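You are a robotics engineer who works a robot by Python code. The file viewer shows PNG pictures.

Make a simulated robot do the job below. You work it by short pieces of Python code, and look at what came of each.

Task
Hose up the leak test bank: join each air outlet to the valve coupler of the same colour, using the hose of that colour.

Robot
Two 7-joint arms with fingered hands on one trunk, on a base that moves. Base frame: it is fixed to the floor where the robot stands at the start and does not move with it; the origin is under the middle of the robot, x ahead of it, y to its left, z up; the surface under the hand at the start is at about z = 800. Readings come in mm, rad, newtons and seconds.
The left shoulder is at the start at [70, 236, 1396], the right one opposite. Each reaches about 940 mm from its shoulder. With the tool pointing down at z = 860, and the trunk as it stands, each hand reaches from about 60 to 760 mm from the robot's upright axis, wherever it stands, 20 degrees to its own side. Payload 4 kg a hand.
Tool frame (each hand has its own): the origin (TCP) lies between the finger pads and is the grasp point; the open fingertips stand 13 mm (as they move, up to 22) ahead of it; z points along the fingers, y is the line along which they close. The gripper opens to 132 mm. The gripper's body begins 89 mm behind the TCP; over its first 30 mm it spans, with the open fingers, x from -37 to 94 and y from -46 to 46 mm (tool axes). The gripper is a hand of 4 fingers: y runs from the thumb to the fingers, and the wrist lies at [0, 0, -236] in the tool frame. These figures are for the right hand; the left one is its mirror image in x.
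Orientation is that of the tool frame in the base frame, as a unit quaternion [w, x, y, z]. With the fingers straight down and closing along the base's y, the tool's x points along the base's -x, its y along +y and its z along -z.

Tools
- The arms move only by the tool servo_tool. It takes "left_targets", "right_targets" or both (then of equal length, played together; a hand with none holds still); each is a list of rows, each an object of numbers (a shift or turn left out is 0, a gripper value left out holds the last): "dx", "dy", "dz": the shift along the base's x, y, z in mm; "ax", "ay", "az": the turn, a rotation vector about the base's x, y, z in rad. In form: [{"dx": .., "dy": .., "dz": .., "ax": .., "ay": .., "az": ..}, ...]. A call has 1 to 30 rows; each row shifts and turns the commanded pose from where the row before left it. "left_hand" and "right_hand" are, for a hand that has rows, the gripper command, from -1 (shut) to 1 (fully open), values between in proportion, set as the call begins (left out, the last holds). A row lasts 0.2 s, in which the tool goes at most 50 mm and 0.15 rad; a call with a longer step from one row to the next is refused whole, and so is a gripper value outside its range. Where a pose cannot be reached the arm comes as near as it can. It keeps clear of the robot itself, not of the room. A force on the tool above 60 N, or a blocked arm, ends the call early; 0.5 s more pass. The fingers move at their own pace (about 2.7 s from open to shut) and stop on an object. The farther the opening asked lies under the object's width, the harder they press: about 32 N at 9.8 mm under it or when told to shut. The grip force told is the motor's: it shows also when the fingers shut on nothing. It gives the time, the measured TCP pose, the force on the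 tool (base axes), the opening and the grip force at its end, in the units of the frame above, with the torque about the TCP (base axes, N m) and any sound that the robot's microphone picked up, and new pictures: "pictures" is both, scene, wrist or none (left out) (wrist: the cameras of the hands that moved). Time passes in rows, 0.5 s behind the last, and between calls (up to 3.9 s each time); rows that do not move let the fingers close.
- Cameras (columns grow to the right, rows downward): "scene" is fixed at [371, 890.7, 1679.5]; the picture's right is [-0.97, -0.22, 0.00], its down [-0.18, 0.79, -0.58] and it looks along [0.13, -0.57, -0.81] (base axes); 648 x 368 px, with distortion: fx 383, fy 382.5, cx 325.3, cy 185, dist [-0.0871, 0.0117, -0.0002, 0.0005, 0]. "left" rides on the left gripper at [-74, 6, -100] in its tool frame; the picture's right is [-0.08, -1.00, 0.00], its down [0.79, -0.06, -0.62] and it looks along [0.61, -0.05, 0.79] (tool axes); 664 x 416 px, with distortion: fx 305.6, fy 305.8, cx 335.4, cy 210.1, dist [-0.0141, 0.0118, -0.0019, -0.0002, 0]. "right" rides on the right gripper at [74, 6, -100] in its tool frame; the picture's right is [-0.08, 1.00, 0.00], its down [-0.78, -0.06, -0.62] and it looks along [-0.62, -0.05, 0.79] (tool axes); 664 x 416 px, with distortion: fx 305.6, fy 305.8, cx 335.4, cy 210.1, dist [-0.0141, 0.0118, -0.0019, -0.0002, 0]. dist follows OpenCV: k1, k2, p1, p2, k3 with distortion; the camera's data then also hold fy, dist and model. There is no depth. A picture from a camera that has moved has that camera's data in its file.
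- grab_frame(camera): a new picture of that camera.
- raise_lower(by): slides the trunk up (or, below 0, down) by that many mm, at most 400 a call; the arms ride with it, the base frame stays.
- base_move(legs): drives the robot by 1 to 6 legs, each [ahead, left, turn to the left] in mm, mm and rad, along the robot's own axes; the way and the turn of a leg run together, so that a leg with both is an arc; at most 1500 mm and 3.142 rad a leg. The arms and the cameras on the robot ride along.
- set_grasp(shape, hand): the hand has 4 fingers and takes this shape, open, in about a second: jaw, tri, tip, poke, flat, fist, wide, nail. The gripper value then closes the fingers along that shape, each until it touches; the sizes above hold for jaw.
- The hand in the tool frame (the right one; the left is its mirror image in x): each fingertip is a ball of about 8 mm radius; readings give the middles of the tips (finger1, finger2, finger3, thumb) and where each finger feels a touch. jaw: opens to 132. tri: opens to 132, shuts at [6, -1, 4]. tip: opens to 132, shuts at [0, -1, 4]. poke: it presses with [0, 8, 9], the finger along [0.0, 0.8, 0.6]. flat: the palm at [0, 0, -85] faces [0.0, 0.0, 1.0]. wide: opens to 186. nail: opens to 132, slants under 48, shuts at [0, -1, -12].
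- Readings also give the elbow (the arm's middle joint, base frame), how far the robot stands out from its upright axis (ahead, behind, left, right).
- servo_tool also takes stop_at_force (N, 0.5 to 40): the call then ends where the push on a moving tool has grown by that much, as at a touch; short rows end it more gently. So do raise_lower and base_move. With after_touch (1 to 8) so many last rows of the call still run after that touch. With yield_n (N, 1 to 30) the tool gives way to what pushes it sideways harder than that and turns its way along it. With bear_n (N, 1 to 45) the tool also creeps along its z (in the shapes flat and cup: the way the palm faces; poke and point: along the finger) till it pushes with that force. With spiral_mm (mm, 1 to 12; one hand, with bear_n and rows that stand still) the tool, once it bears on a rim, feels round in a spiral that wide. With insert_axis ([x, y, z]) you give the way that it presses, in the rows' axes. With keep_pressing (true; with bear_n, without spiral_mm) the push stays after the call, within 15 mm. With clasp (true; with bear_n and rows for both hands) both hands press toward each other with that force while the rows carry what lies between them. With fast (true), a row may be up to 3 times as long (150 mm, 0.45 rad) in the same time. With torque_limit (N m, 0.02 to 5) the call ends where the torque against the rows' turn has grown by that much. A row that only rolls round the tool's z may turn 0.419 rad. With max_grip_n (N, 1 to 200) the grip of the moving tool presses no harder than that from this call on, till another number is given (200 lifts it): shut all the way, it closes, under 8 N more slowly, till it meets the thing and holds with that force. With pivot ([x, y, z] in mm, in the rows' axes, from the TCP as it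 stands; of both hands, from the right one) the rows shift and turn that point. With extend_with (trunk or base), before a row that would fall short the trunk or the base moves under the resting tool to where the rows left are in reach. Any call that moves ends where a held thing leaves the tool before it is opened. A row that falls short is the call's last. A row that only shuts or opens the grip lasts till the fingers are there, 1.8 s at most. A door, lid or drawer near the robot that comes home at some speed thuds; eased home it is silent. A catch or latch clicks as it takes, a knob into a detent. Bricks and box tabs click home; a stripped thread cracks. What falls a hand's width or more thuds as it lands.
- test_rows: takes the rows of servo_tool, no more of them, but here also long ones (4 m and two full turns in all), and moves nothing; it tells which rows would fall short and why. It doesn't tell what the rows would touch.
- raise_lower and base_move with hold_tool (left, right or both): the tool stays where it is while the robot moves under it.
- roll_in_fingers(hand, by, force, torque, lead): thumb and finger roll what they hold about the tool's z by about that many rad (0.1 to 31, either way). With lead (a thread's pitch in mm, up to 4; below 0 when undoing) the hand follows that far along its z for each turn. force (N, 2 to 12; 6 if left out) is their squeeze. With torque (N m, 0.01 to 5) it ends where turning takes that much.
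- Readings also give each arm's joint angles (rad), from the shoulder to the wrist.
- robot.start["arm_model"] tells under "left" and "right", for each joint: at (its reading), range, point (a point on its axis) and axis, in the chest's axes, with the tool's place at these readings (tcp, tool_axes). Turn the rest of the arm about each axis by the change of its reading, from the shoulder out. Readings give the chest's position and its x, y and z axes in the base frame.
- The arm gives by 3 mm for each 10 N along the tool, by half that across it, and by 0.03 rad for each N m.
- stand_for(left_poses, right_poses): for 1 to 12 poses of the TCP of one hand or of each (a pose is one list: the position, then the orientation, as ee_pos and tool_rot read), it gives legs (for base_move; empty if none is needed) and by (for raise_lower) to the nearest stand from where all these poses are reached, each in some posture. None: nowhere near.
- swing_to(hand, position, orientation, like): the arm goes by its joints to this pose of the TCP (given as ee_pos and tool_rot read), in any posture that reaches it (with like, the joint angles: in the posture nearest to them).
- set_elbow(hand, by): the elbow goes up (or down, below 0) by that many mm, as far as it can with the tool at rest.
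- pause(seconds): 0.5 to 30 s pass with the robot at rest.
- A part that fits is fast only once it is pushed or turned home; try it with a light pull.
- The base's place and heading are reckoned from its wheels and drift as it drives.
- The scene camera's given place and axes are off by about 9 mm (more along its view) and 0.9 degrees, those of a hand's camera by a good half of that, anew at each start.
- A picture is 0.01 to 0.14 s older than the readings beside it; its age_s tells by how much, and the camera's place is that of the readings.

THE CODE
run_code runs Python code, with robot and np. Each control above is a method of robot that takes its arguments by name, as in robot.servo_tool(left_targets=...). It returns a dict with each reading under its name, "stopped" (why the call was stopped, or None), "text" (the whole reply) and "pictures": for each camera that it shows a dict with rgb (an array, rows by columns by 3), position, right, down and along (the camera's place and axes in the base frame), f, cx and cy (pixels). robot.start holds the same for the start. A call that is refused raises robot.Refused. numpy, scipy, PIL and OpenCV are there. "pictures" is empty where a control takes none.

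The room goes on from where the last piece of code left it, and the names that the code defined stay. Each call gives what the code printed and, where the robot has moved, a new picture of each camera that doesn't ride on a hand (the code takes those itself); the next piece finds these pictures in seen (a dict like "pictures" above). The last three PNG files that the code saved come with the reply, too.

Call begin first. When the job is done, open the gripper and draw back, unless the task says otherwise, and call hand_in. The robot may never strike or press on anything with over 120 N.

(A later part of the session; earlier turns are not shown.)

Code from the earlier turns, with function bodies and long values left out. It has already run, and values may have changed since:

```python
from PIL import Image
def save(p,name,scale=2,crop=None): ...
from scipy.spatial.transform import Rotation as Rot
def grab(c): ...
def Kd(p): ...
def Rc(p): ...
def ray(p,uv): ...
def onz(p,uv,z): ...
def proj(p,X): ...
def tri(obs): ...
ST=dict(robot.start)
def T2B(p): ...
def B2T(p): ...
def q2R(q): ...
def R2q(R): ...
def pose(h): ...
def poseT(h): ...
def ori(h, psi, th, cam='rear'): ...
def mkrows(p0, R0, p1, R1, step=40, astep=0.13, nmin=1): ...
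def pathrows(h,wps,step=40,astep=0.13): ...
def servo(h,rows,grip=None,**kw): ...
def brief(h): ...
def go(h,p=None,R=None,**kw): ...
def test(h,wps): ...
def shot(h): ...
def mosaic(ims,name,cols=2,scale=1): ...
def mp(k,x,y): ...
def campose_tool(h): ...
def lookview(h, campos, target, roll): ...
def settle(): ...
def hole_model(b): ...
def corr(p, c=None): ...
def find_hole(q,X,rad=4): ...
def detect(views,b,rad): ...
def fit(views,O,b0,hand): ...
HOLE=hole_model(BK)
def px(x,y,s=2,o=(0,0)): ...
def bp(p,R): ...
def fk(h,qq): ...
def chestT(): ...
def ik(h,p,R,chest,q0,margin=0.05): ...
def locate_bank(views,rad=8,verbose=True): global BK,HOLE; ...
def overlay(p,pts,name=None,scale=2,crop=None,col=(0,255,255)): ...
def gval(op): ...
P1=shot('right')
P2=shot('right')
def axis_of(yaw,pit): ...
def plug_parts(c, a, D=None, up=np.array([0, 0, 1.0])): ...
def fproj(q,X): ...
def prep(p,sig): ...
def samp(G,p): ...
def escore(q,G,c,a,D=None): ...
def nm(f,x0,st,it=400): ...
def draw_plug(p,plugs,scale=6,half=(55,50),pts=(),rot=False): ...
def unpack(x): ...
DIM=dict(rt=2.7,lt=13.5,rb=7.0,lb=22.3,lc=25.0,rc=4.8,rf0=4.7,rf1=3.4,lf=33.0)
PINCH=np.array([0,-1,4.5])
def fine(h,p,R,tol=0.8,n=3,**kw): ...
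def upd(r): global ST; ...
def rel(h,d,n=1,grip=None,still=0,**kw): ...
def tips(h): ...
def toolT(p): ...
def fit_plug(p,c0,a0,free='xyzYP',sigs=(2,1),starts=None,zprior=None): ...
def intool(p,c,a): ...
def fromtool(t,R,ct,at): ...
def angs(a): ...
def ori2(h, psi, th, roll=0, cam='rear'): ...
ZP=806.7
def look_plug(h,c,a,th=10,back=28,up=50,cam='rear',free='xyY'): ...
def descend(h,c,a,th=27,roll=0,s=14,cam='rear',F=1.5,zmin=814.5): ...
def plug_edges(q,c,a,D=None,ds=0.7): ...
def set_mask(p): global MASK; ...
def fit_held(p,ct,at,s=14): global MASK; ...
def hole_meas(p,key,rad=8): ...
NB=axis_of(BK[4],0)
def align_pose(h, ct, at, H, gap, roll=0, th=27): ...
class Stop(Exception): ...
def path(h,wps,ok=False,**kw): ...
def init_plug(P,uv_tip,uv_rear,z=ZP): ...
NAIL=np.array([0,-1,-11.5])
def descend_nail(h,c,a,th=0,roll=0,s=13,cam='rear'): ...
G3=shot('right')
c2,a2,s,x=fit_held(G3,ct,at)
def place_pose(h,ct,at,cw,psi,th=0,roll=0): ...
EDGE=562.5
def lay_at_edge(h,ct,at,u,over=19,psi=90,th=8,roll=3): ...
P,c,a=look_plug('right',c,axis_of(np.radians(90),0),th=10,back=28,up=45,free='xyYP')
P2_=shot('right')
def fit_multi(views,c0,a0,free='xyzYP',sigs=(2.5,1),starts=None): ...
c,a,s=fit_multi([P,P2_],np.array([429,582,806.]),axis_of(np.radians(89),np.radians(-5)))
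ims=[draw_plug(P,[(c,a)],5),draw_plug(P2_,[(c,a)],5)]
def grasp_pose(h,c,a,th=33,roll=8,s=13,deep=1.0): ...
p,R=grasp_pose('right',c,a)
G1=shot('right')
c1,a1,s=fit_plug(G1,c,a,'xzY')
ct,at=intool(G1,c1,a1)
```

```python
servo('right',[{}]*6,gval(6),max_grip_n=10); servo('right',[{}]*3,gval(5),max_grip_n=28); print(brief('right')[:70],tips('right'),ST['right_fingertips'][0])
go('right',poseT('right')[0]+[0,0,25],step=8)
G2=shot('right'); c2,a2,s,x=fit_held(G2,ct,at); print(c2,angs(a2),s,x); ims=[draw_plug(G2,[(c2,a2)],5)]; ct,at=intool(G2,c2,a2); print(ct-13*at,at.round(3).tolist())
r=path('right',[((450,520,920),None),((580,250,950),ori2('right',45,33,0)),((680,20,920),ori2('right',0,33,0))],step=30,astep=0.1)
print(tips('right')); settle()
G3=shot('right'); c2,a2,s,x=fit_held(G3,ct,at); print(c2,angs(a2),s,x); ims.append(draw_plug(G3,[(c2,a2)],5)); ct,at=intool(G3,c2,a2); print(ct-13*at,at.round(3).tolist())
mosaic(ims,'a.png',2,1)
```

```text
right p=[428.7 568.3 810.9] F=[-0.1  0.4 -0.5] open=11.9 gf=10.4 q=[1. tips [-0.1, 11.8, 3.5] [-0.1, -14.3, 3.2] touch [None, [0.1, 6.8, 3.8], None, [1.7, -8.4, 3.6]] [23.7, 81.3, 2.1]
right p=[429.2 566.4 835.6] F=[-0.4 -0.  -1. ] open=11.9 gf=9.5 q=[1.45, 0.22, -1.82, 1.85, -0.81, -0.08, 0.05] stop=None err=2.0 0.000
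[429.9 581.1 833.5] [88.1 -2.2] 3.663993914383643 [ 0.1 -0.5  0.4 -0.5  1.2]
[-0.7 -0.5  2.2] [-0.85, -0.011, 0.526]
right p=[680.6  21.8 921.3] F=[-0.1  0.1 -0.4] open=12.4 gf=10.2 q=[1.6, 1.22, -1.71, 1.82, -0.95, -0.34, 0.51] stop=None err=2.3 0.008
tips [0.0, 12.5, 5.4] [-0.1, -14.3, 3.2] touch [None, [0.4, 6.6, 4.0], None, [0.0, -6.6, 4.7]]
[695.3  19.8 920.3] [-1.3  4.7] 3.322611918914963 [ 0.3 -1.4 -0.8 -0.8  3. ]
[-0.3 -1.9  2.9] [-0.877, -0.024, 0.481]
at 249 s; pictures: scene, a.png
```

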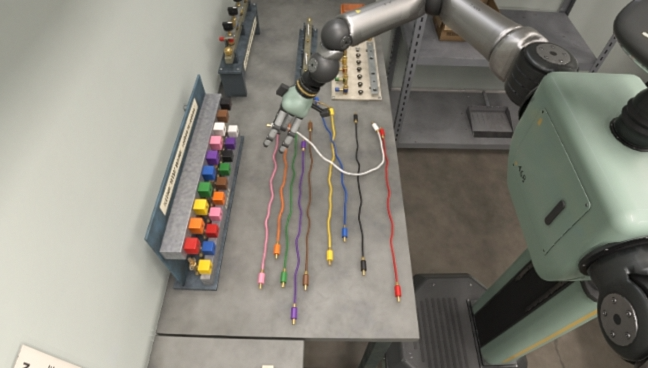

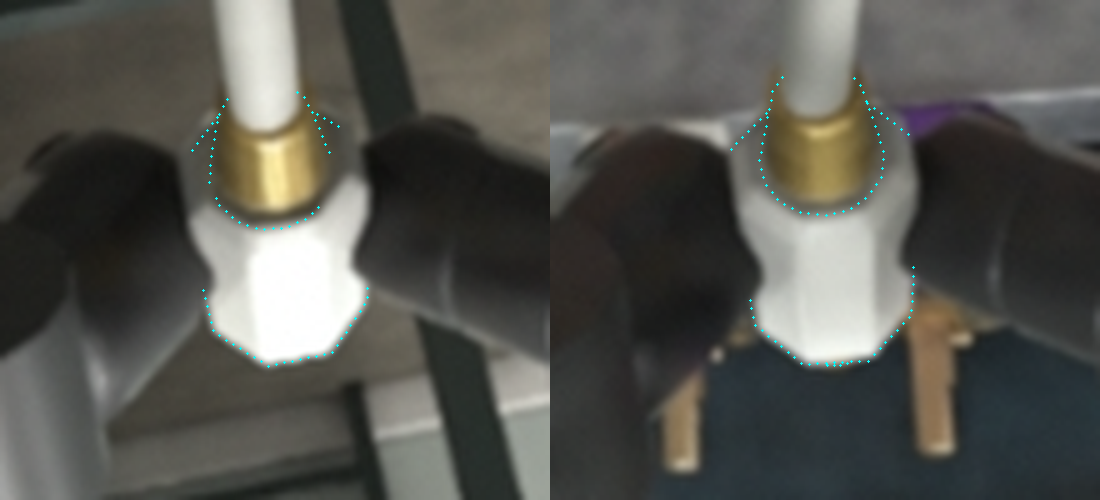

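```python
print(ST['right_fingertips'])
servo('right',[{}]*4,-1,max_grip_n=25); print(brief('right')[:75],tips('right'),ST['right_fingertips'][0])
key=('L',0); p,R=align_pose('right',ct,at,HOLE[key],18,roll=12,th=30); print(p,np.degrees(np.arccos(-R[2,2])))
go('right',p+[-25,0,10],R,step=20); fine('right',p,R,step=8,stop_at_force=4); settle(); print(brief('right')[:75],tips('right'))
G5=shot('right'); c,a,s,x=fit_held(G5,ct,at); Hm=hole_meas(G5,key); print(c,angs(a),s,x,'hole',Hm,HOLE[key])
mosaic([draw_plug(G5,[(c,a)],6,pts=[HOLE[key]]),overlay(G5,[],None,1.4,(100,0,664,416))],'a.png')
```

```text
[[23.1, 78.0, 2.6], [0.0, 12.5, 5.4], [-22.8, 78.0, 3.8], [0.1, -16.0, 3.3]]
right p=[680.5  22.  921.4] F=[-0.2 -0.1 -0.6] open=12.1 gf=10.5 q=[1.6, 1. tips [0.0, 12.5, 5.4] [-0.6, -13.9, 3.4] touch [None, [0.3, 6.9, 4.4], None, [0.0, -8.0, 3.4]] [23.1, 78.0, 2.6]
[761.3 -10.9 864.2] 31.22185464930598
right p=[734.3 -12.7 874.1] F=[-0.4 -0.  -0.8] open=12.1 gf=11.0 q=[1.54, 1.09, -1.76, 1.38, -0.81, 0.06, 0.36] stop=None err=2.7 0.005
right p=[761.1 -10.5 863.7] F=[ 0.5 -0.6 -0.3] open=12.1 gf=10.8 q=[1.51, 1 tips [0.0, 12.5, 5.4] [-0.6, -13.9, 3.4] touch [None, [-0.1, 7.0, 4.1], None, [0.7, -7.0, 2.8]]
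[775.8 -12.6 862. ] [-1.4  1.5] 2.5495531973601 [-0.3 -0.3  0.7 -1.   1.5] hole [807.5 -13.8 861.7] [807.5 -12.8 861.5]
at 255 s; pictures: scene, a.png
```

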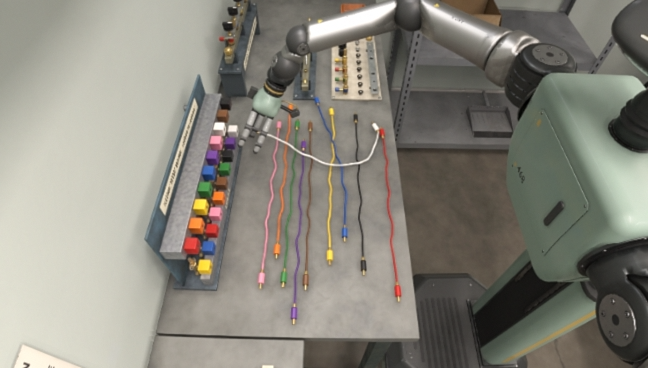

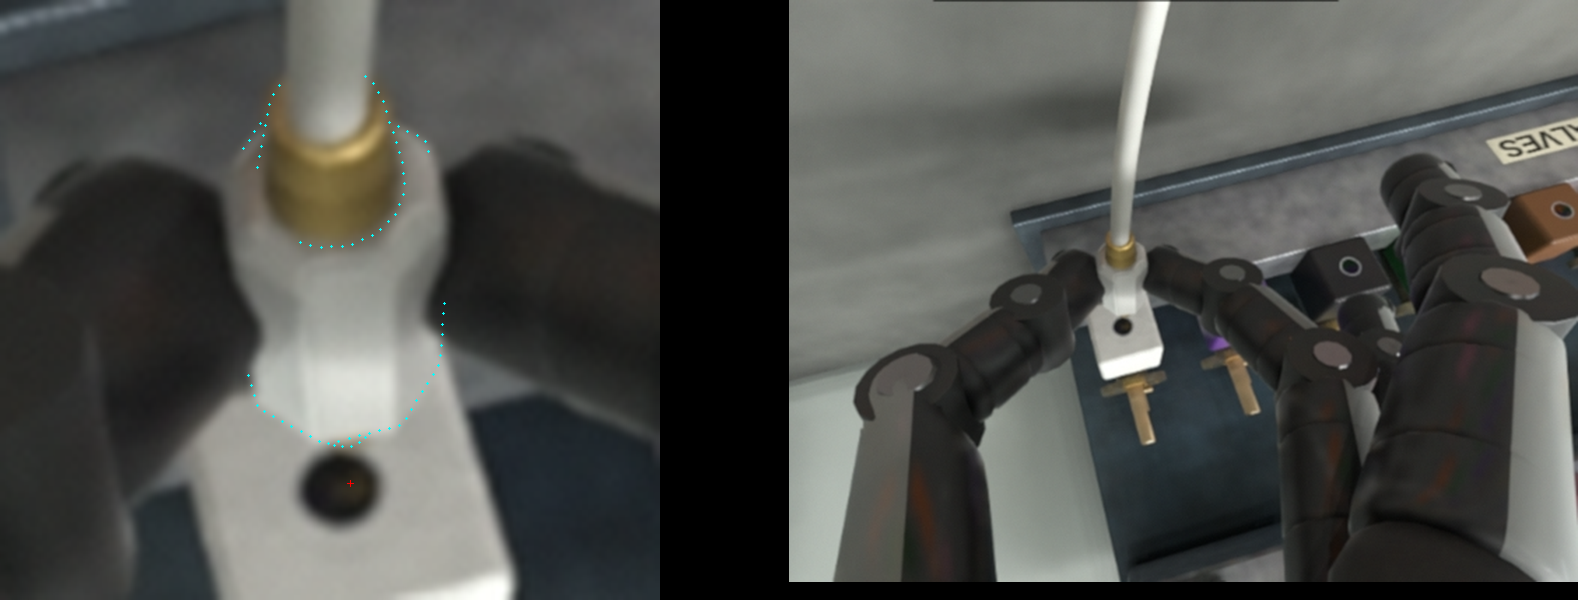

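```python
ct,at=intool(G5,c,a)
def state(h,Hm):
    t,R=poseT(h); c,a=fromtool(t,R,ct,at); e=c+a*DIM['lt']-Hm; d=e@NB
    extra=[l for l in ST['text'].split('\n') if 'sound' in l or 'heard' in l or 'click' in l]
    F=B2T(ST.get(h+'_mean force',ST[h+'_contact_force']))
    return f"depth {d:.1f} side {(e-d*NB)[1:]} F={F} open {ST[h+'_opening']} gf {ST[h+'_finger_force']} stop={str(ST['stopped'])[:18]} {extra}"
t,R=poseT('right'); goal=lambda d: Hm+NB*d-R@(ct+at*DIM['lt'])
fine('right',goal(-4),R,tol=0.5,step=4,stop_at_force=4); print(state('right',Hm))
for d in (0,3,6,9,12):
    rows,_,_=pathrows('right',[(goal(d),R)],step=1.5); r=servo('right',rows+[{}]*2,stop_at_force=5); print(d,state('right',Hm))
    if r['stopped']: break
G6=shot('right'); _=overlay(G6,[],'a.png',5,(250,130,430,290))
```

```text
depth -4.7 side [1.4 0.6] F=[-0.5 -0.4  0.6] open 12.1 gf 11.1 stop=None []
0 depth -1.5 side [ 1.2 -0.5] F=[-3.8  0.4  0.3] open 12.2 gf 25.1 stop=None []
3 depth -0.6 side [-0.2 -0.6] F=[-0.9 -1.1  0.7] open 12.3 gf 24.5 stop=stopped in row 5 ( []
at 262 s; pictures: scene, a.png
```

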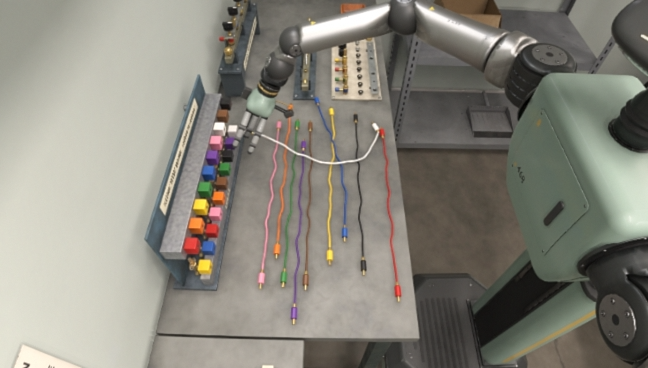

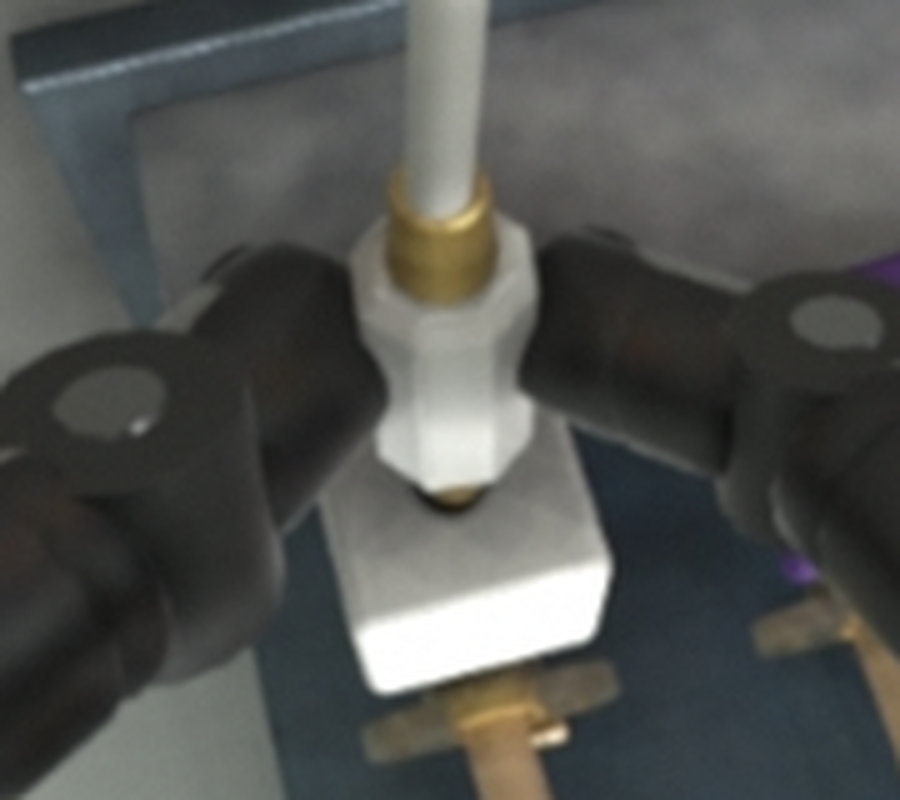

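```python
c,a,s,x=fit_held(G6,ct,at); print(c,angs(a),s,x,'nipple',c+a*13.5,Hm); ims=[draw_plug(G6,[(c,a)],6,pts=[Hm])]
ct,at=intool(G6,c,a)
r=servo('right',[{}]*3,bear_n=10,spiral_mm=2.5,insert_axis=[float(v) for v in T2B(NB)])
print(state('right',Hm)); print(r['stopped']); print('\n'.join(l for l in r['text'].split('\n') if not l.startswith(('left','right_j','chest','stands','trunk','robot'))))
G7=shot('right'); c,a,s,x=fit_held(G7,ct,at); print(c,angs(a),s,x,'nipple',c+a*13.5,Hm); ims.append(draw_plug(G7,[(c,a)],6,pts=[Hm])); mosaic(ims,'a.png')
```

```text
[792.1 -11.7 860.9] [-2.6  6. ] 3.2645645957864535 [-0.4  2.  -1.9 -1.1  4.8] nipple [805.6 -12.3 862.3] [807.5 -13.8 861.7]
depth 6.1 side [1.8 2.1] F=[-5.6 -0.   0.5] open 11.7 gf 24.8 stop=None []
None
time_s: 279.1
right_ee_pos: [771.0, 156.9, 864.7]
right_tool_rot: [0.222, -0.097, 0.961, 0.132]
right_contact_force: [-7.1, -1.9, -0.2]
right_mean force: [-5.46, -1.2, 0.53]
right_wrist_torque: [0.01, 0.05, -0.03]
right_opening: 11.7
right_finger_force: 24.8
right_shape: tip
right_fingertips: [[23.3, 77.6, 4.7], [0.0, 12.5, 5.4], [-23.1, 78.1, 2.7], [0.2, -13.7, 3.1]]
right_touch: [-, [-0.6, 7.3, 4.2], -, [0.2, -7.0, 2.8]]
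right_elbow: [370.7, 8.1, 1195.6]
right joints allow a turn about the tool's z of: [3.142, -3.665]
the right tool went since the first touch: [5.3, 0.5, 2.1]
[799.4 -14.1 862.2] [-1.   1.9] 2.9651647085029493 [-1.1 -2.3  0.2  0.2 -2.9] nipple [812.9 -14.3 862.6] [807.5 -13.8 861.7]
at 279 s; pictures: scene, a.png
```

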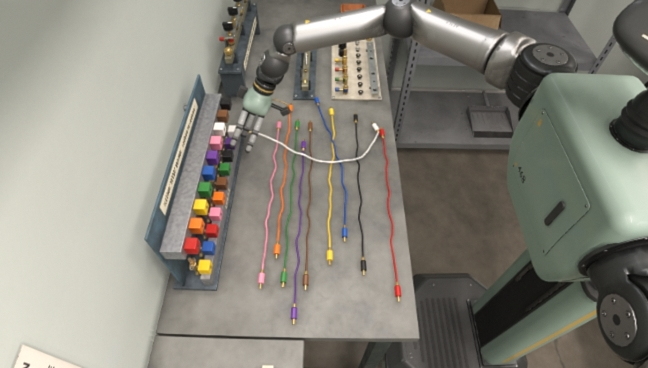

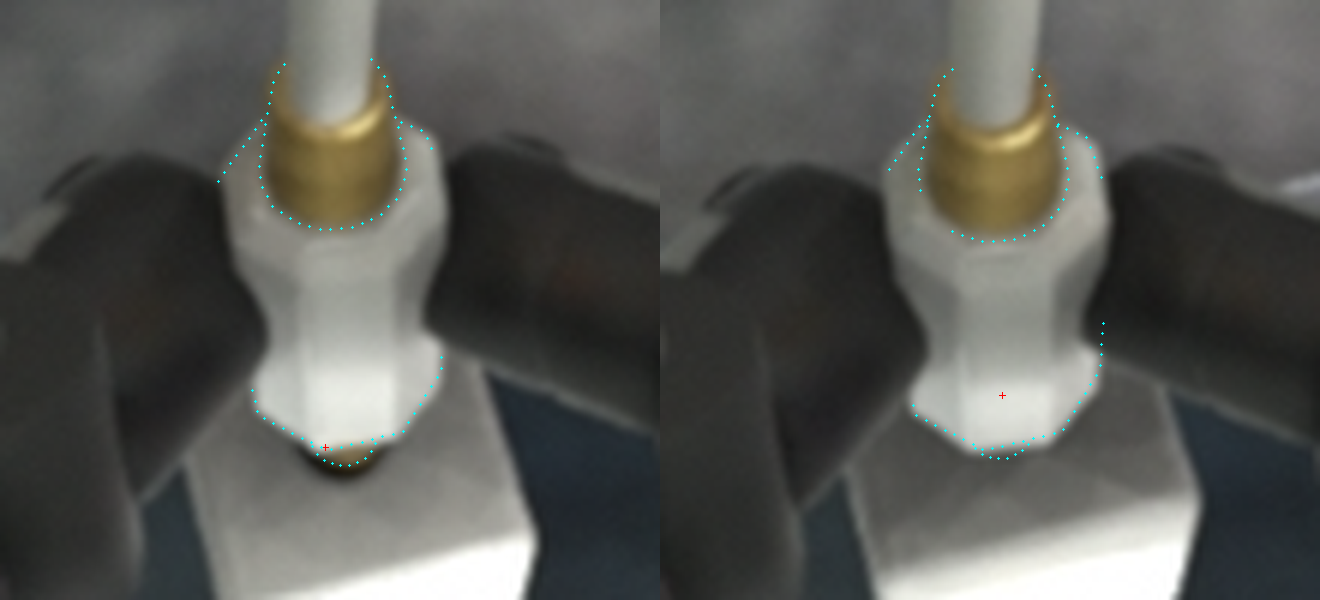

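```python
ct,at=intool(G7,c,a)
def extra(): return [l for l in ST['text'].split('\n') if not l.startswith(('left_','right_','right joints','left joints','chest','stands','trunk','robot','time_s'))]
for i in range(12):
    r=rel('right',NB*1.2,1,still=2); print(i,state('right',Hm),extra())
    if -(B2T(ST['right_mean force'])@NB)>18: break
G8=shot('right'); c,a,s,x=fit_held(G8,ct,at); print(c,angs(a),s,x); Image.fromarray(draw_plug(G8,[(c,a)],6,half=(80,65),pts=[Hm])).save('a.png')
```

```text
0 depth 5.8 side [-0.5  0.9] F=[-9.7 -0.3 -0.5] open 11.7 gf 24.4 stop=None [] []
1 depth 4.4 side [-1.  -0.3] F=[-11.6  -0.9   0.2] open 11.7 gf 24.9 stop=None [] []
2 depth 4.9 side [-0.9 -0.3] F=[-13.2  -0.7   0.9] open 11.7 gf 24.8 stop=None [] []
3 depth 6.8 side [-2.3  0.9] F=[-14.   -0.5   0.9] open 11.7 gf 25.0 stop=None [] []
4 depth 9.9 side [-1.3  0.7] F=[-13.2   0.1   0.5] open 11.7 gf 24.5 stop=None ['heard: snap'] ['heard: snap']
5 depth 10.4 side [-1.4  0.9] F=[-11.9  -0.2   0.8] open 11.7 gf 25.4 stop=None [] []
6 depth 10.0 side [-1.9  1.2] F=[-14.3  -0.6   1.1] open 11.7 gf 24.7 stop=None [] []
7 depth 10.2 side [-1.9  1.2] F=[-16.5   0.2   1. ] open 11.8 gf 25.5 stop=None [] []
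8 depth 10.4 side [-2.1  1.1] F=[-18.4   0.2   1.5] open 11.8 gf 24.5 stop=None [] []
[803.9 -13.8 861.8] [-0.8  0.9] 2.9075136485185515 [-0.   1.9 -1.  -0.  -0.5]
at 285 s; pictures: scene, a.png
```

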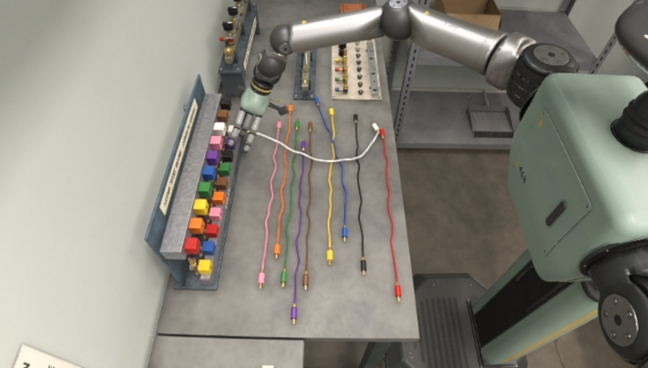

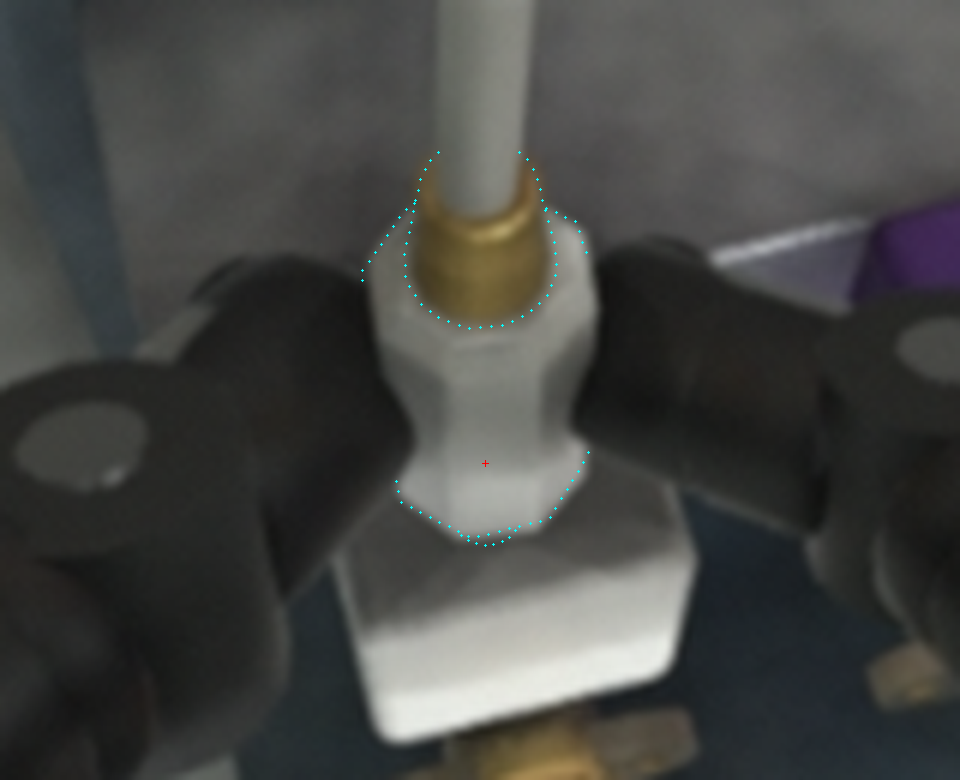

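```python
for i in range(10):
    r=rel('right',-NB*1.5,1,still=2); print(i,state('right',Hm))
    if (B2T(ST['right_mean force'])@NB)>4: break
rel('right',NB*1.5,1,still=1)
servo('right',[{}]*4,gval(21)); print(state('right',Hm),tips('right'))
t,R=poseT('right'); go('right',t-R[:,2]*45,step=10,stop_at_force=5)
MASK=[]
go('right',(745,10,905),ori2('right',-25,15,0)); settle(); Pa=shot('right')
c,a,s=fit_plug(Pa,Hm-NB*1.5,NB,'xy'); print(c,s,hole_meas(Pa,('L',1)),HOLE['L',1])
mosaic([draw_plug(Pa,[(c,a)],6),overlay(Pa,[],None,1.4)],'a.png')
```

```text
0 depth 10.4 side [-2.   1.2] F=[-17.5   0.6   1.4] open 11.8 gf 25.2 stop=None []
1 depth 10.1 side [-1.9  1.4] F=[-13.8  -0.5   0.6] open 11.8 gf 24.9 stop=None []
2 depth 9.9 side [-1.9  1.6] F=[-10.8  -1.    0. ] open 11.8 gf 25.0 stop=None []
3 depth 9.8 side [-1.9  1.7] F=[-8.1 -1.  -0.6] open 11.7 gf 25.2 stop=None []
4 depth 9.6 side [-1.8  1.8] F=[-4.3 -1.4 -0.4] open 11.7 gf 24.8 stop=None []
5 depth 10.1 side [-2.3  1.3] F=[-1.6 -2.2 -0.1] open 11.7 gf 25.3 stop=None []
6 depth 9.9 side [-2.1  1.5] F=[ 2.3 -2.5 -0.5] open 11.7 gf 25.6 stop=None []
7 depth 9.7 side [-2.1  1.6] F=[ 5.2 -3.3 -1. ] open 11.7 gf 25.2 stop=None []
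depth 8.8 side [0.  0.8] F=[ 0.5 -0.9 -0.1] open 18.9 gf 0.0 stop=None [] tips [0.5, 17.9, 6.3] [0.0, -20.0, 4.8] touch None
right p=[769.6 -21.  904.2] F=[ 0.4 -0.2  0.3] open=19.0 gf=0.0 q=[1.56, 0.99, -1.7, 1.17, -0.92, 0.16, 0.26] stop=None err=1.0 0.002
right p=[744.1   8.7 904.4] F=[ 0.6 -1.3 -0.6] open=18.9 gf=0.1 q=[1.63, 0.75, -1.71, 1.12, -1.31, -0.11, 0.8] stop=None err=1.7 0.005
[805.2 -12.  861.7] 3.0171182440195325 None [808.   35.1 861.5]
at 298 s; pictures: scene, a.png
```

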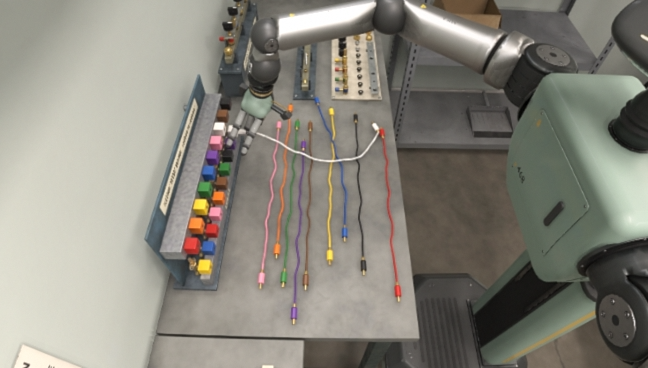

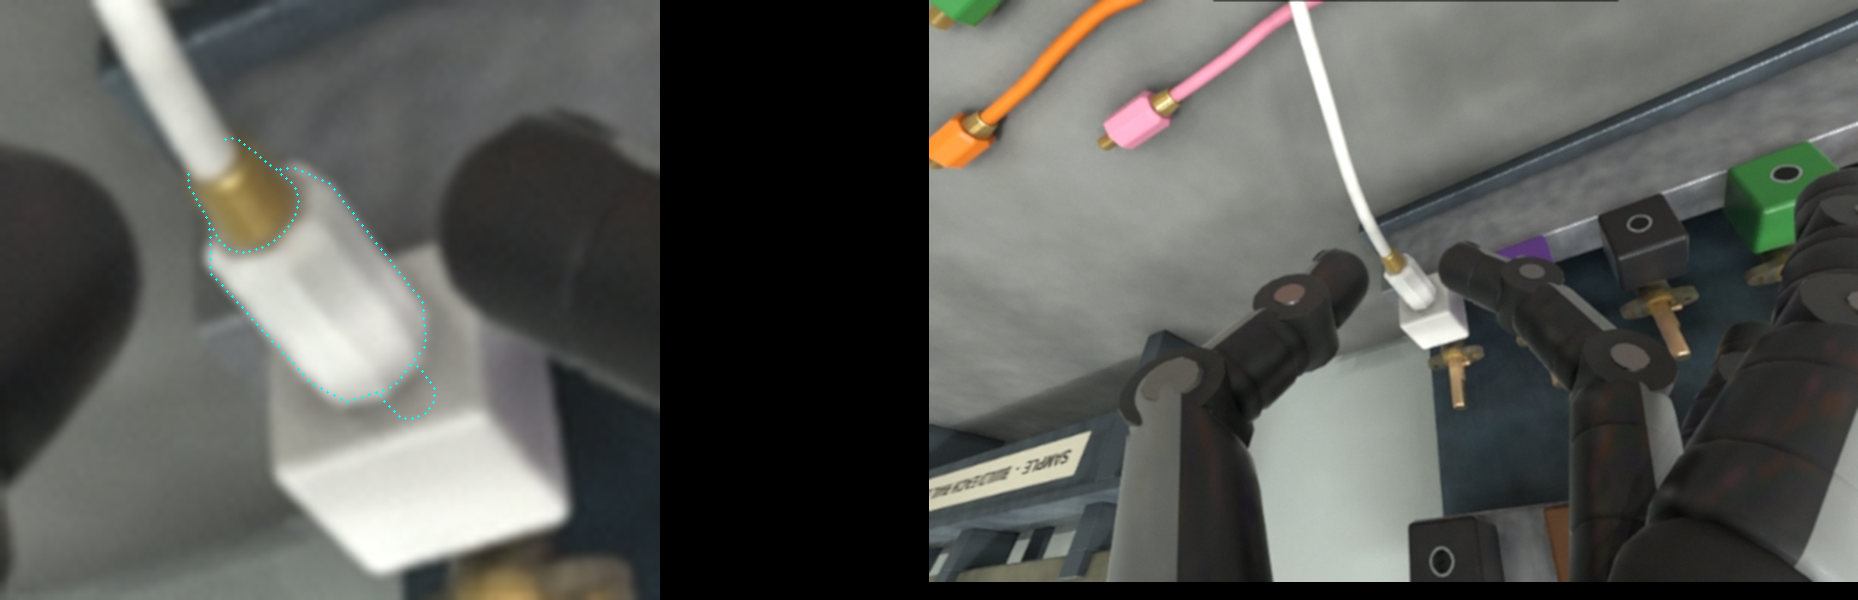

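```python
DONE={('L',0)}
def shape(h,sh,op=24):
    if ST[h+'_shape']!=sh:
        upd(robot.set_grasp(shape=sh,hand=h)); servo(h,[{}]*9,gval(op),max_grip_n=200)
    else: servo(h,[{}]*3,gval(op),max_grip_n=200)
def guard(h,p,R,step=1.5,F=3.5):
    rows,_,_=pathrows(h,[(p,R)],step=step); return servo(h,rows,stop_at_force=F)
def nail_pick(h,c,a,th=5,roll=3,s=12,cam='rear',op=23):
    global MASK,ct,at,IMS
    MASK=[]; shape(h,'nail',op)
    P,c,a=look_plug(h,c,a,th=th,back=30,up=35,cam=cam); IMS=[draw_plug(P,[(c,a)],4)]
    R=ori2(h,angs(a)[0],th,roll,cam); tgt=c-s*a; tgt[2]=809; p=tgt-R@NAIL
    fine(h,p+[0,0,17],R,tol=1.0); guard(h,p+[0,0,4],R,step=4,F=4)
    for i in range(3):
        guard(h,p-[0,0,0.5],R,F=3); t,Rr=poseT(h); z=(t+Rr@NAIL)[2]
        if z<810.3: break
    print('pinch at',t+Rr@NAIL,tips(h))
    G1=shot(h); c1,a1,sc=fit_plug(G1,c,a,'xyY'); ct,at=intool(G1,c1,a1); IMS.append(draw_plug(G1,[(c1,a1)],4))
    if z>812.5: raise Stop('too high')
    servo(h,[{}]*7,gval(5),max_grip_n=5); rel(h,(0,0,16),3,still=1); servo(h,[{}]*3,-1,max_grip_n=15)
    print('open',ST[h+'_opening'],'gf',ST[h+'_finger_force'],tips(h))
    ct=ct+(NAIL+[0,-0.7,0]-(ct-s*at))*np.array([0,1,0.7])
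    G3=shot(h); c2,a2,sc,x=fit_held(G3,ct,at); print('held',c2,angs(a2),round(sc,2),x); MASK=[]; ct,at=intool(G3,c2,a2); IMS.append(draw_plug(G3,[(c2,a2)],4))
    if not 7<ST[h+'_opening']<15: raise Stop('bad grip')
def lay_at_edge(h,u,over=20,psi=90,th=5,roll=3):
    p,R=place_pose(h,ct,at,(u,EDGE+over,807.3),psi,th,roll)
    go(h,p+[0,0,10],R,quiet=True,step=20); guard(h,p+[0,0,2],R,F=4); guard(h,p,R,F=4)
    t,R=poseT(h); c,a=fromtool(t,R,ct,at); print('laid at',c,angs(a),str(ST['stopped'])[:20])
    servo(h,[{}]*5,gval(26)); rel(h,(0,0,40),2); c[2]=807; return c
def edge_look(h,c,psi=90):
    global MASK
    MASK=[]; shape(h,'tip',24); a=axis_of(np.radians(psi),0)
    P,c,a=look_plug(h,c,a,th=5,back=28,up=45)
    go(h,c-axis_of(np.radians(angs(a)[0]),0)*16+[0,0,22],ori2(h,angs(a)[0],31,8),quiet=True); settle(); P2=shot(h)
    c,a,s=fit_multi([P,P2],c,a); print('edge plug',c,angs(a),round(s,2)); IMS.extend([draw_plug(P,[(c,a)],4),draw_plug(P2,[(c,a)],4)])
    return c,a
path('right',[((700,60,950),ori('right',0,15)),((620,400,920),ori('right',80,8))])
a=axis_of(np.radians(89),0); nail_pick('right',np.array([616,521,ZP]),a,th=8)
c=lay_at_edge('right',530)
c,a=edge_look('right',c)
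mosaic(IMS,'a.png',3,1)
```

```text
right p=[621.  401.2 920.8] F=[ 0.1  0.2 -0.5] open=18.9 gf=0.0 q=[1.79, 0.26, -1.87, 1.49, -1.2, 0.26, -0.13] stop=None err=1.8 0.009
plug [617.1 521.4 806.7] [89.6  0. ] 4.01
pinch at [615.5 509.8 809.7] tips [0.8, 18.9, -11.1] [-0.2, -20.7, -13.1] touch [None, None, None, [5.7, -20.3, -4.7]]
open 9.0 gf 15.1 tips [-0.3, 11.5, -11.9] [-0.6, -14.9, -13.3] touch [None, [-0.1, 6.3, -12.2], None, [-0.4, -8.1, -13.5]]
held [616.2 520.  823.7] [89.9  2.1] 3.25 [-0.3  0.2 -0.9  0.3  2.2]
laid at [530.1 581.9 816.6] [90.  -1.2] stopped in row 4 (ri
plug [529.7 585.8 807. ] [101.6   0. ] 3.76
edge plug [529.4 585.5 806.2] [101.2  -3.6] 3.83
at 335 s; pictures: scene, a.png
```

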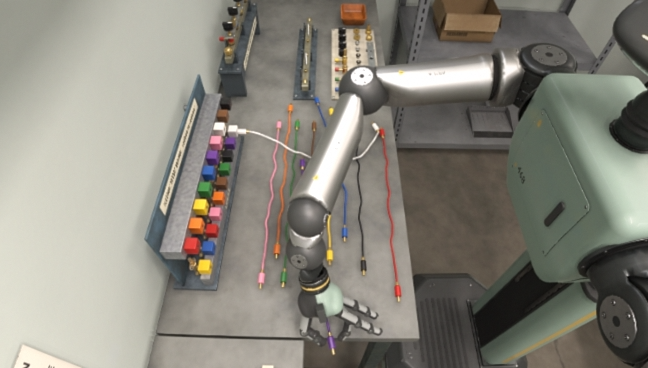

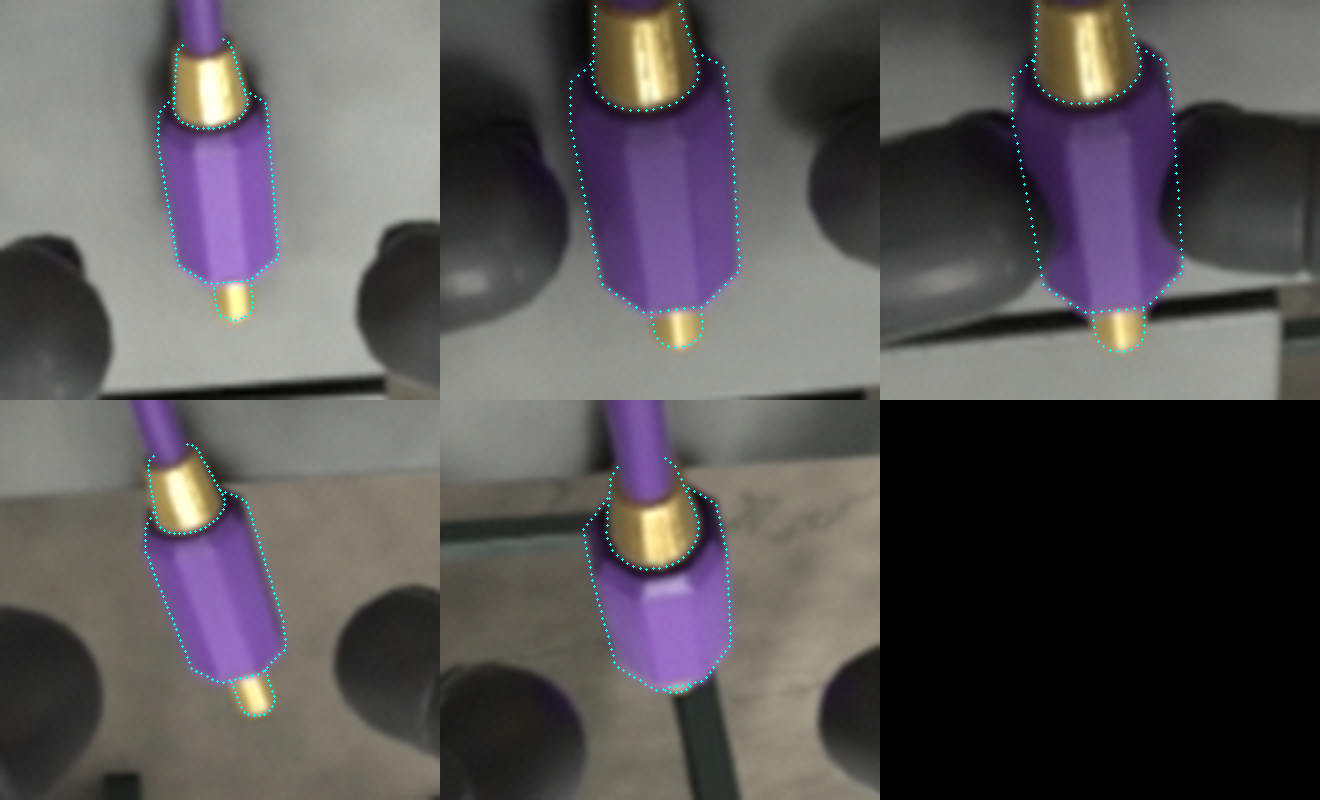

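```python
def tip_grasp(h,c,a,th=33,roll=8,s=13):
    global ct,at,MASK
    p,R=grasp_pose(h,c,a,th,roll,s,deep=0.5); fine(h,p+[0,0,12],R,tol=1.0)
    for i in range(3):
        guard(h,p,R,step=2.5,F=4)
        if np.linalg.norm(poseT(h)[0]-p)<1.0: break
    G1=shot(h); MASK=[]; c1,a1,sc=fit_plug(G1,c,a,'xyY'); ct,at=intool(G1,c1,a1); print('pre-grasp in tool',ct-s*at,'dp',poseT(h)[0]-p,tips(h)); IMS.append(draw_plug(G1,[(c1,a1)],4))
    if np.linalg.norm((ct-s*at-PINCH)[[0,2]])>4: raise Stop('off')
    ct=ct+(np.array([0,-1,0])-(ct-s*at))*np.array([0,1,0])
    servo(h,[{}]*7,-1,max_grip_n=12); servo(h,[{}]*2,-1,max_grip_n=25); print('open',ST[h+'_opening'],'gf',ST[h+'_finger_force'],tips(h))
    if not 9<ST[h+'_opening']<15: raise Stop('bad grip')
    go(h,poseT(h)[0]+[0,0,25],step=8,quiet=True); refit(h)
def refit(h,show=True):
    global ct,at,MASK
    G=shot(h); c2,a2,sc,x=fit_held(G,ct,at); ct,at=intool(G,c2,a2); print('held',c2,angs(a2),round(sc,2),x,'in tool',ct-13*at,'tilt',np.degrees(np.arcsin(at[2])).round(1))
    if show: IMS.append(draw_plug(G,[(c2,a2)],4))
    MASK=[]; return G,c2,a2
def scene_img(scale=2): return overlay(grab('scene'),[],None,scale,(130,70,450,360))
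IMS=[]; tip_grasp('right',c,a); SC=[]
for wp in [((520,480,900),ori2('right',80,33,0)),((540,300,920),ori2('right',45,33,0)),((600,130,920),ori2('right',10,33,0)),((710,35,900),ori2('right',0,33,0))]:
    path('right',[wp],step=30,astep=0.1,quiet=True); SC.append(scene_img())
refit('right'); mosaic(IMS,'a.png',3,0.8); mosaic(SC,'b.png',2,1)
```

```text
pre-grasp in tool [ 2.5 -0.7  2. ] dp [-0.2  0.3 -0.6] tips [-0.5, 19.9, 5.1] [0.6, -22.1, 3.7] touch None
open 11.2 gf 25.6 tips [-0.6, 13.3, 4.7] [0.2, -11.9, 3.1] touch [None, [0.4, 8.0, 4.7], None, [0.7, -5.3, 3.5]]
held [528.3 582.2 832.5] [100.5  -3.2] 3.73 [ 0.1  1.7 -0.2 -0.4  0.4] in tool [2.5 0.7 2.2] tilt 32.6
held [724.3  34.9 900.5] [-3.5  3.1] 2.95 [-0.1 -0.8  1.3 -3.5  2.9] in tool [ 1.5 -0.1  1.4] tilt 29.7
at 351 s; pictures: scene, a.png, b.png
```

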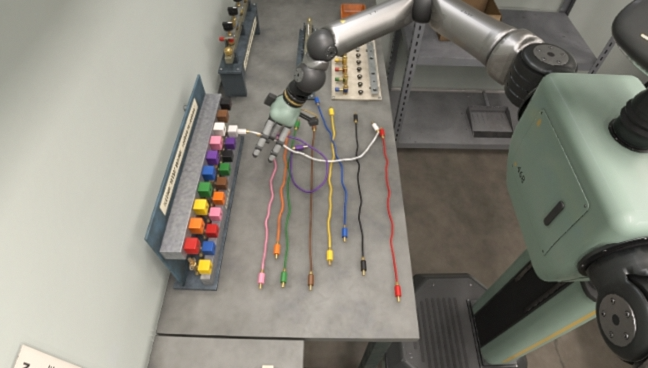

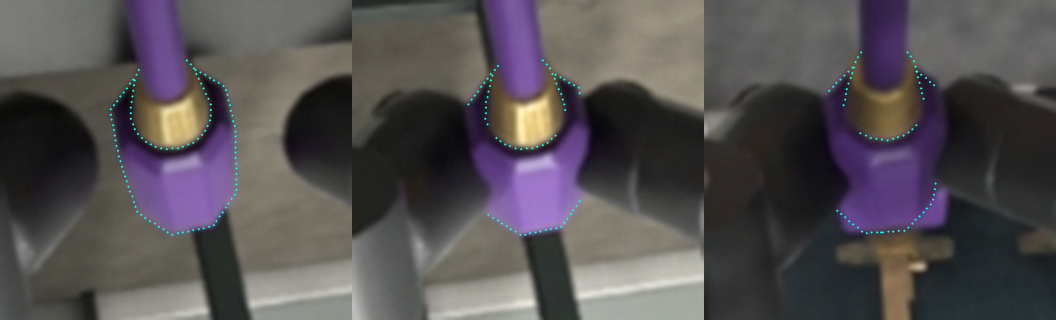

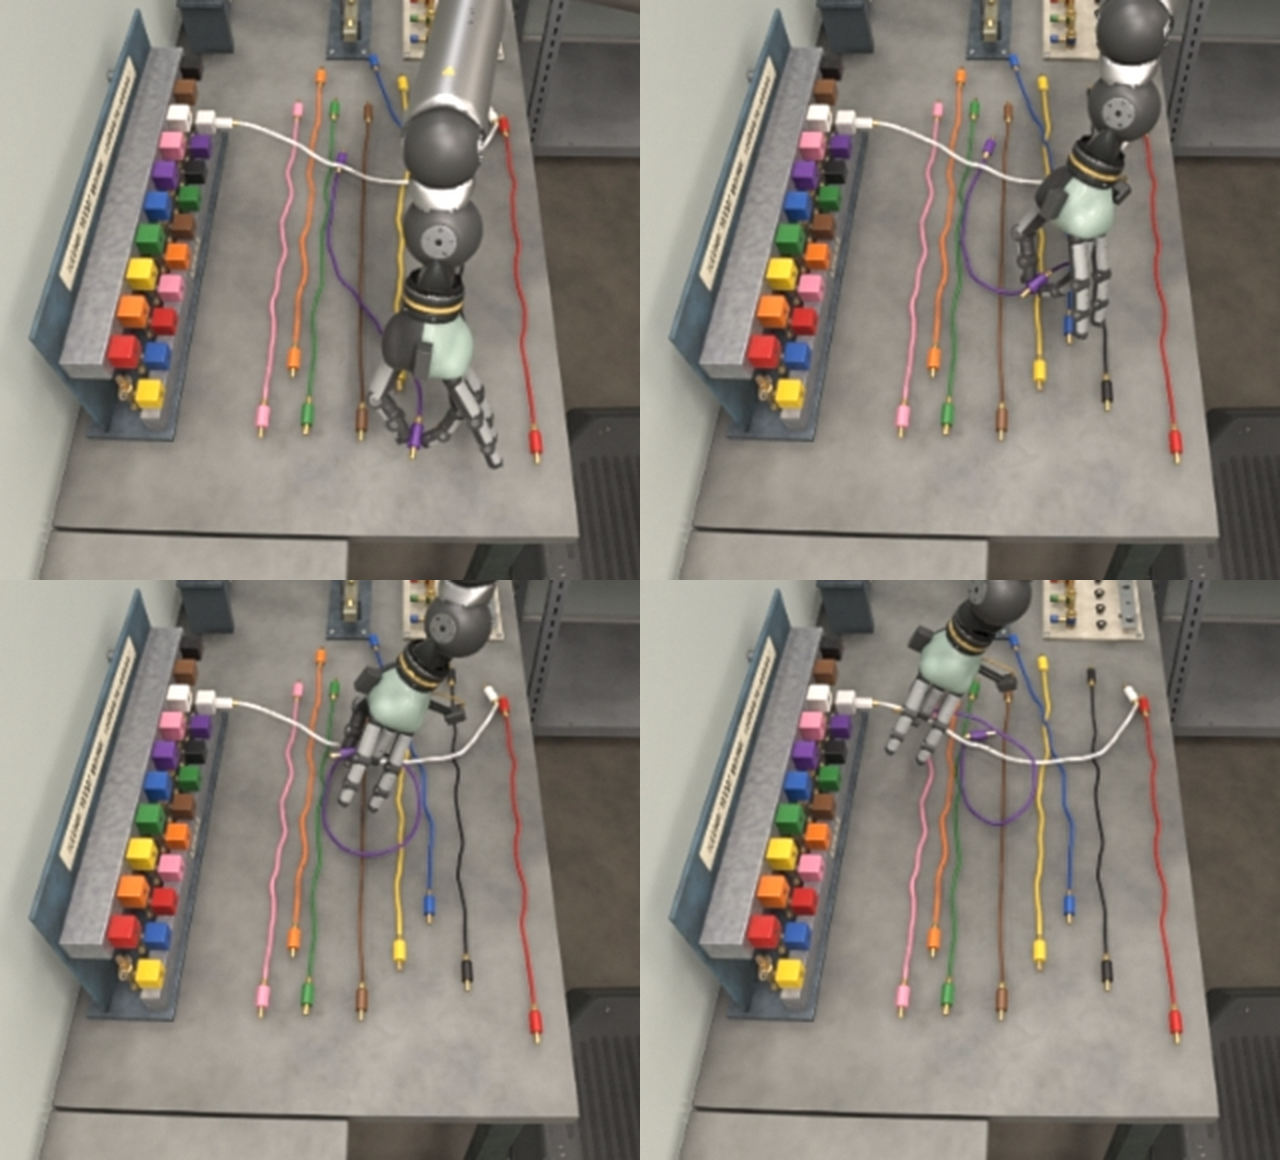

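```python
wps=[((620,130,1050),ori2('right',0,45,0)),((560,150,1200),ori2('right',0,60,0)),((520,110,1330),ori2('right',0,70,0)),((450,40,1330),ori2('right',0,70,0))]
print(test('right',wps).split('\n')[0])
SC=[]
for wp in wps[:3]:
    path('right',[wp],step=25,astep=0.1); SC.append(scene_img())
upd(robot.pause(seconds=1.5)); SC.append(scene_img())
mosaic(SC,'b.png',2,1)
```

```text
right hand would fall short: row 2, 3, 4 (row 2: joint 4, 5 at its end (1 is at the shoulder); short by 51.0 mm and 0.087 rad; the last pose is in reach with the trunk moved by -50.0 mm; with extend_with the robot looks for a place from which the rows are in reach)
right p=[ 621.5  129.2 1050.6] F=[ 0.2 -0.5 -0.7] open=11.1 gf=25.2 q=[1.82, 1.17, -1.58, 2.31, -1.32, -0.5, 1.07] stop=None err=1.8 0.011
right p=[ 578.3  143.9 1149.9] F=[-0.3 -0.4  0.1] open=11.1 gf=25.0 q=[2.17, 1.18, -1.61, 2.52, -1.46, -0.39, 1.32] stop=None err=53.7 0.080
right p=[ 579.9  144.4 1150.6] F=[-0.2  0.5 -0.3] open=11.1 gf=25.1 q=[2.17, 1.18, -1.61, 2.51, -1.46, -0.39, 1.31] stop=None err=192.2 0.255
at 357 s; pictures: scene, b.png
```

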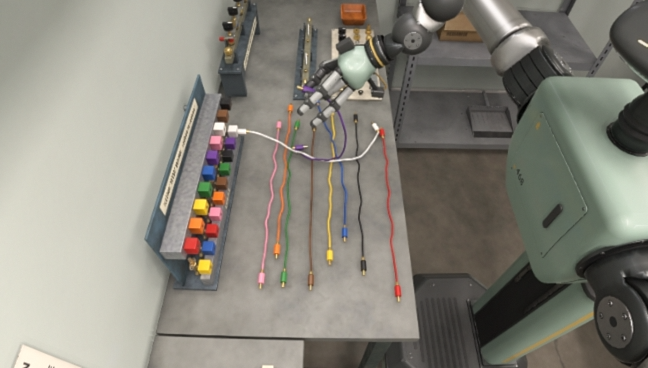

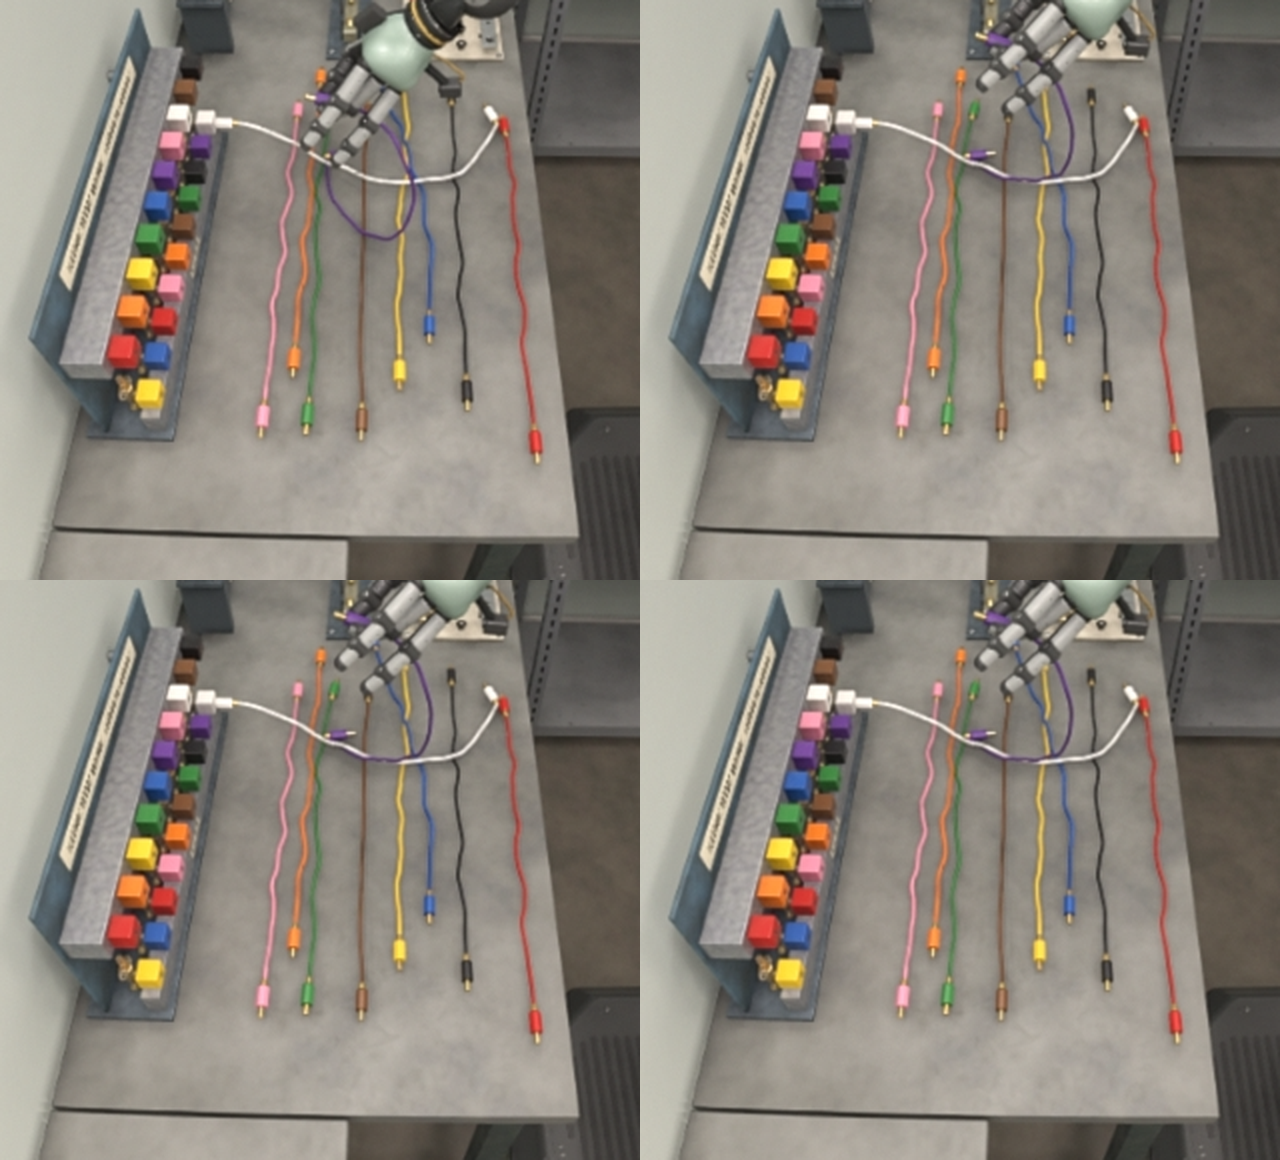

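```python
go('right',(600,150,1140),ori2('right',0,55,0),step=10)
SC=[]
for by in (100,100):
    r=upd(robot.raise_lower(by=by,stop_at_force=6)); print(r['stopped'],brief('right')[:80]); upd(robot.pause(seconds=1)); SC.append(overlay(grab('scene'),[],None,2,(130,0,450,290)))
mosaic(SC,'b.png',2,1)
```

```text
right p=[ 599.   149.  1141.5] F=[0.2 0.8 0.1] open=11.1 gf=24.9 q=[2.15, 1.15, -1.7, 2.46, -1.38, -0.46, 1.27] stop=None err=2.1 0.008
None right p=[ 598.9  149.3 1241.4] F=[ 0.4 -1.  -0.9] open=10.7 gf=25.7 q=[2.18, 1.1
None right p=[ 600.3  150.3 1341.8] F=[0.6 0.6 0. ] open=10.7 gf=25.1 q=[2.18, 1.15,
at 375 s; pictures: scene, b.png
```

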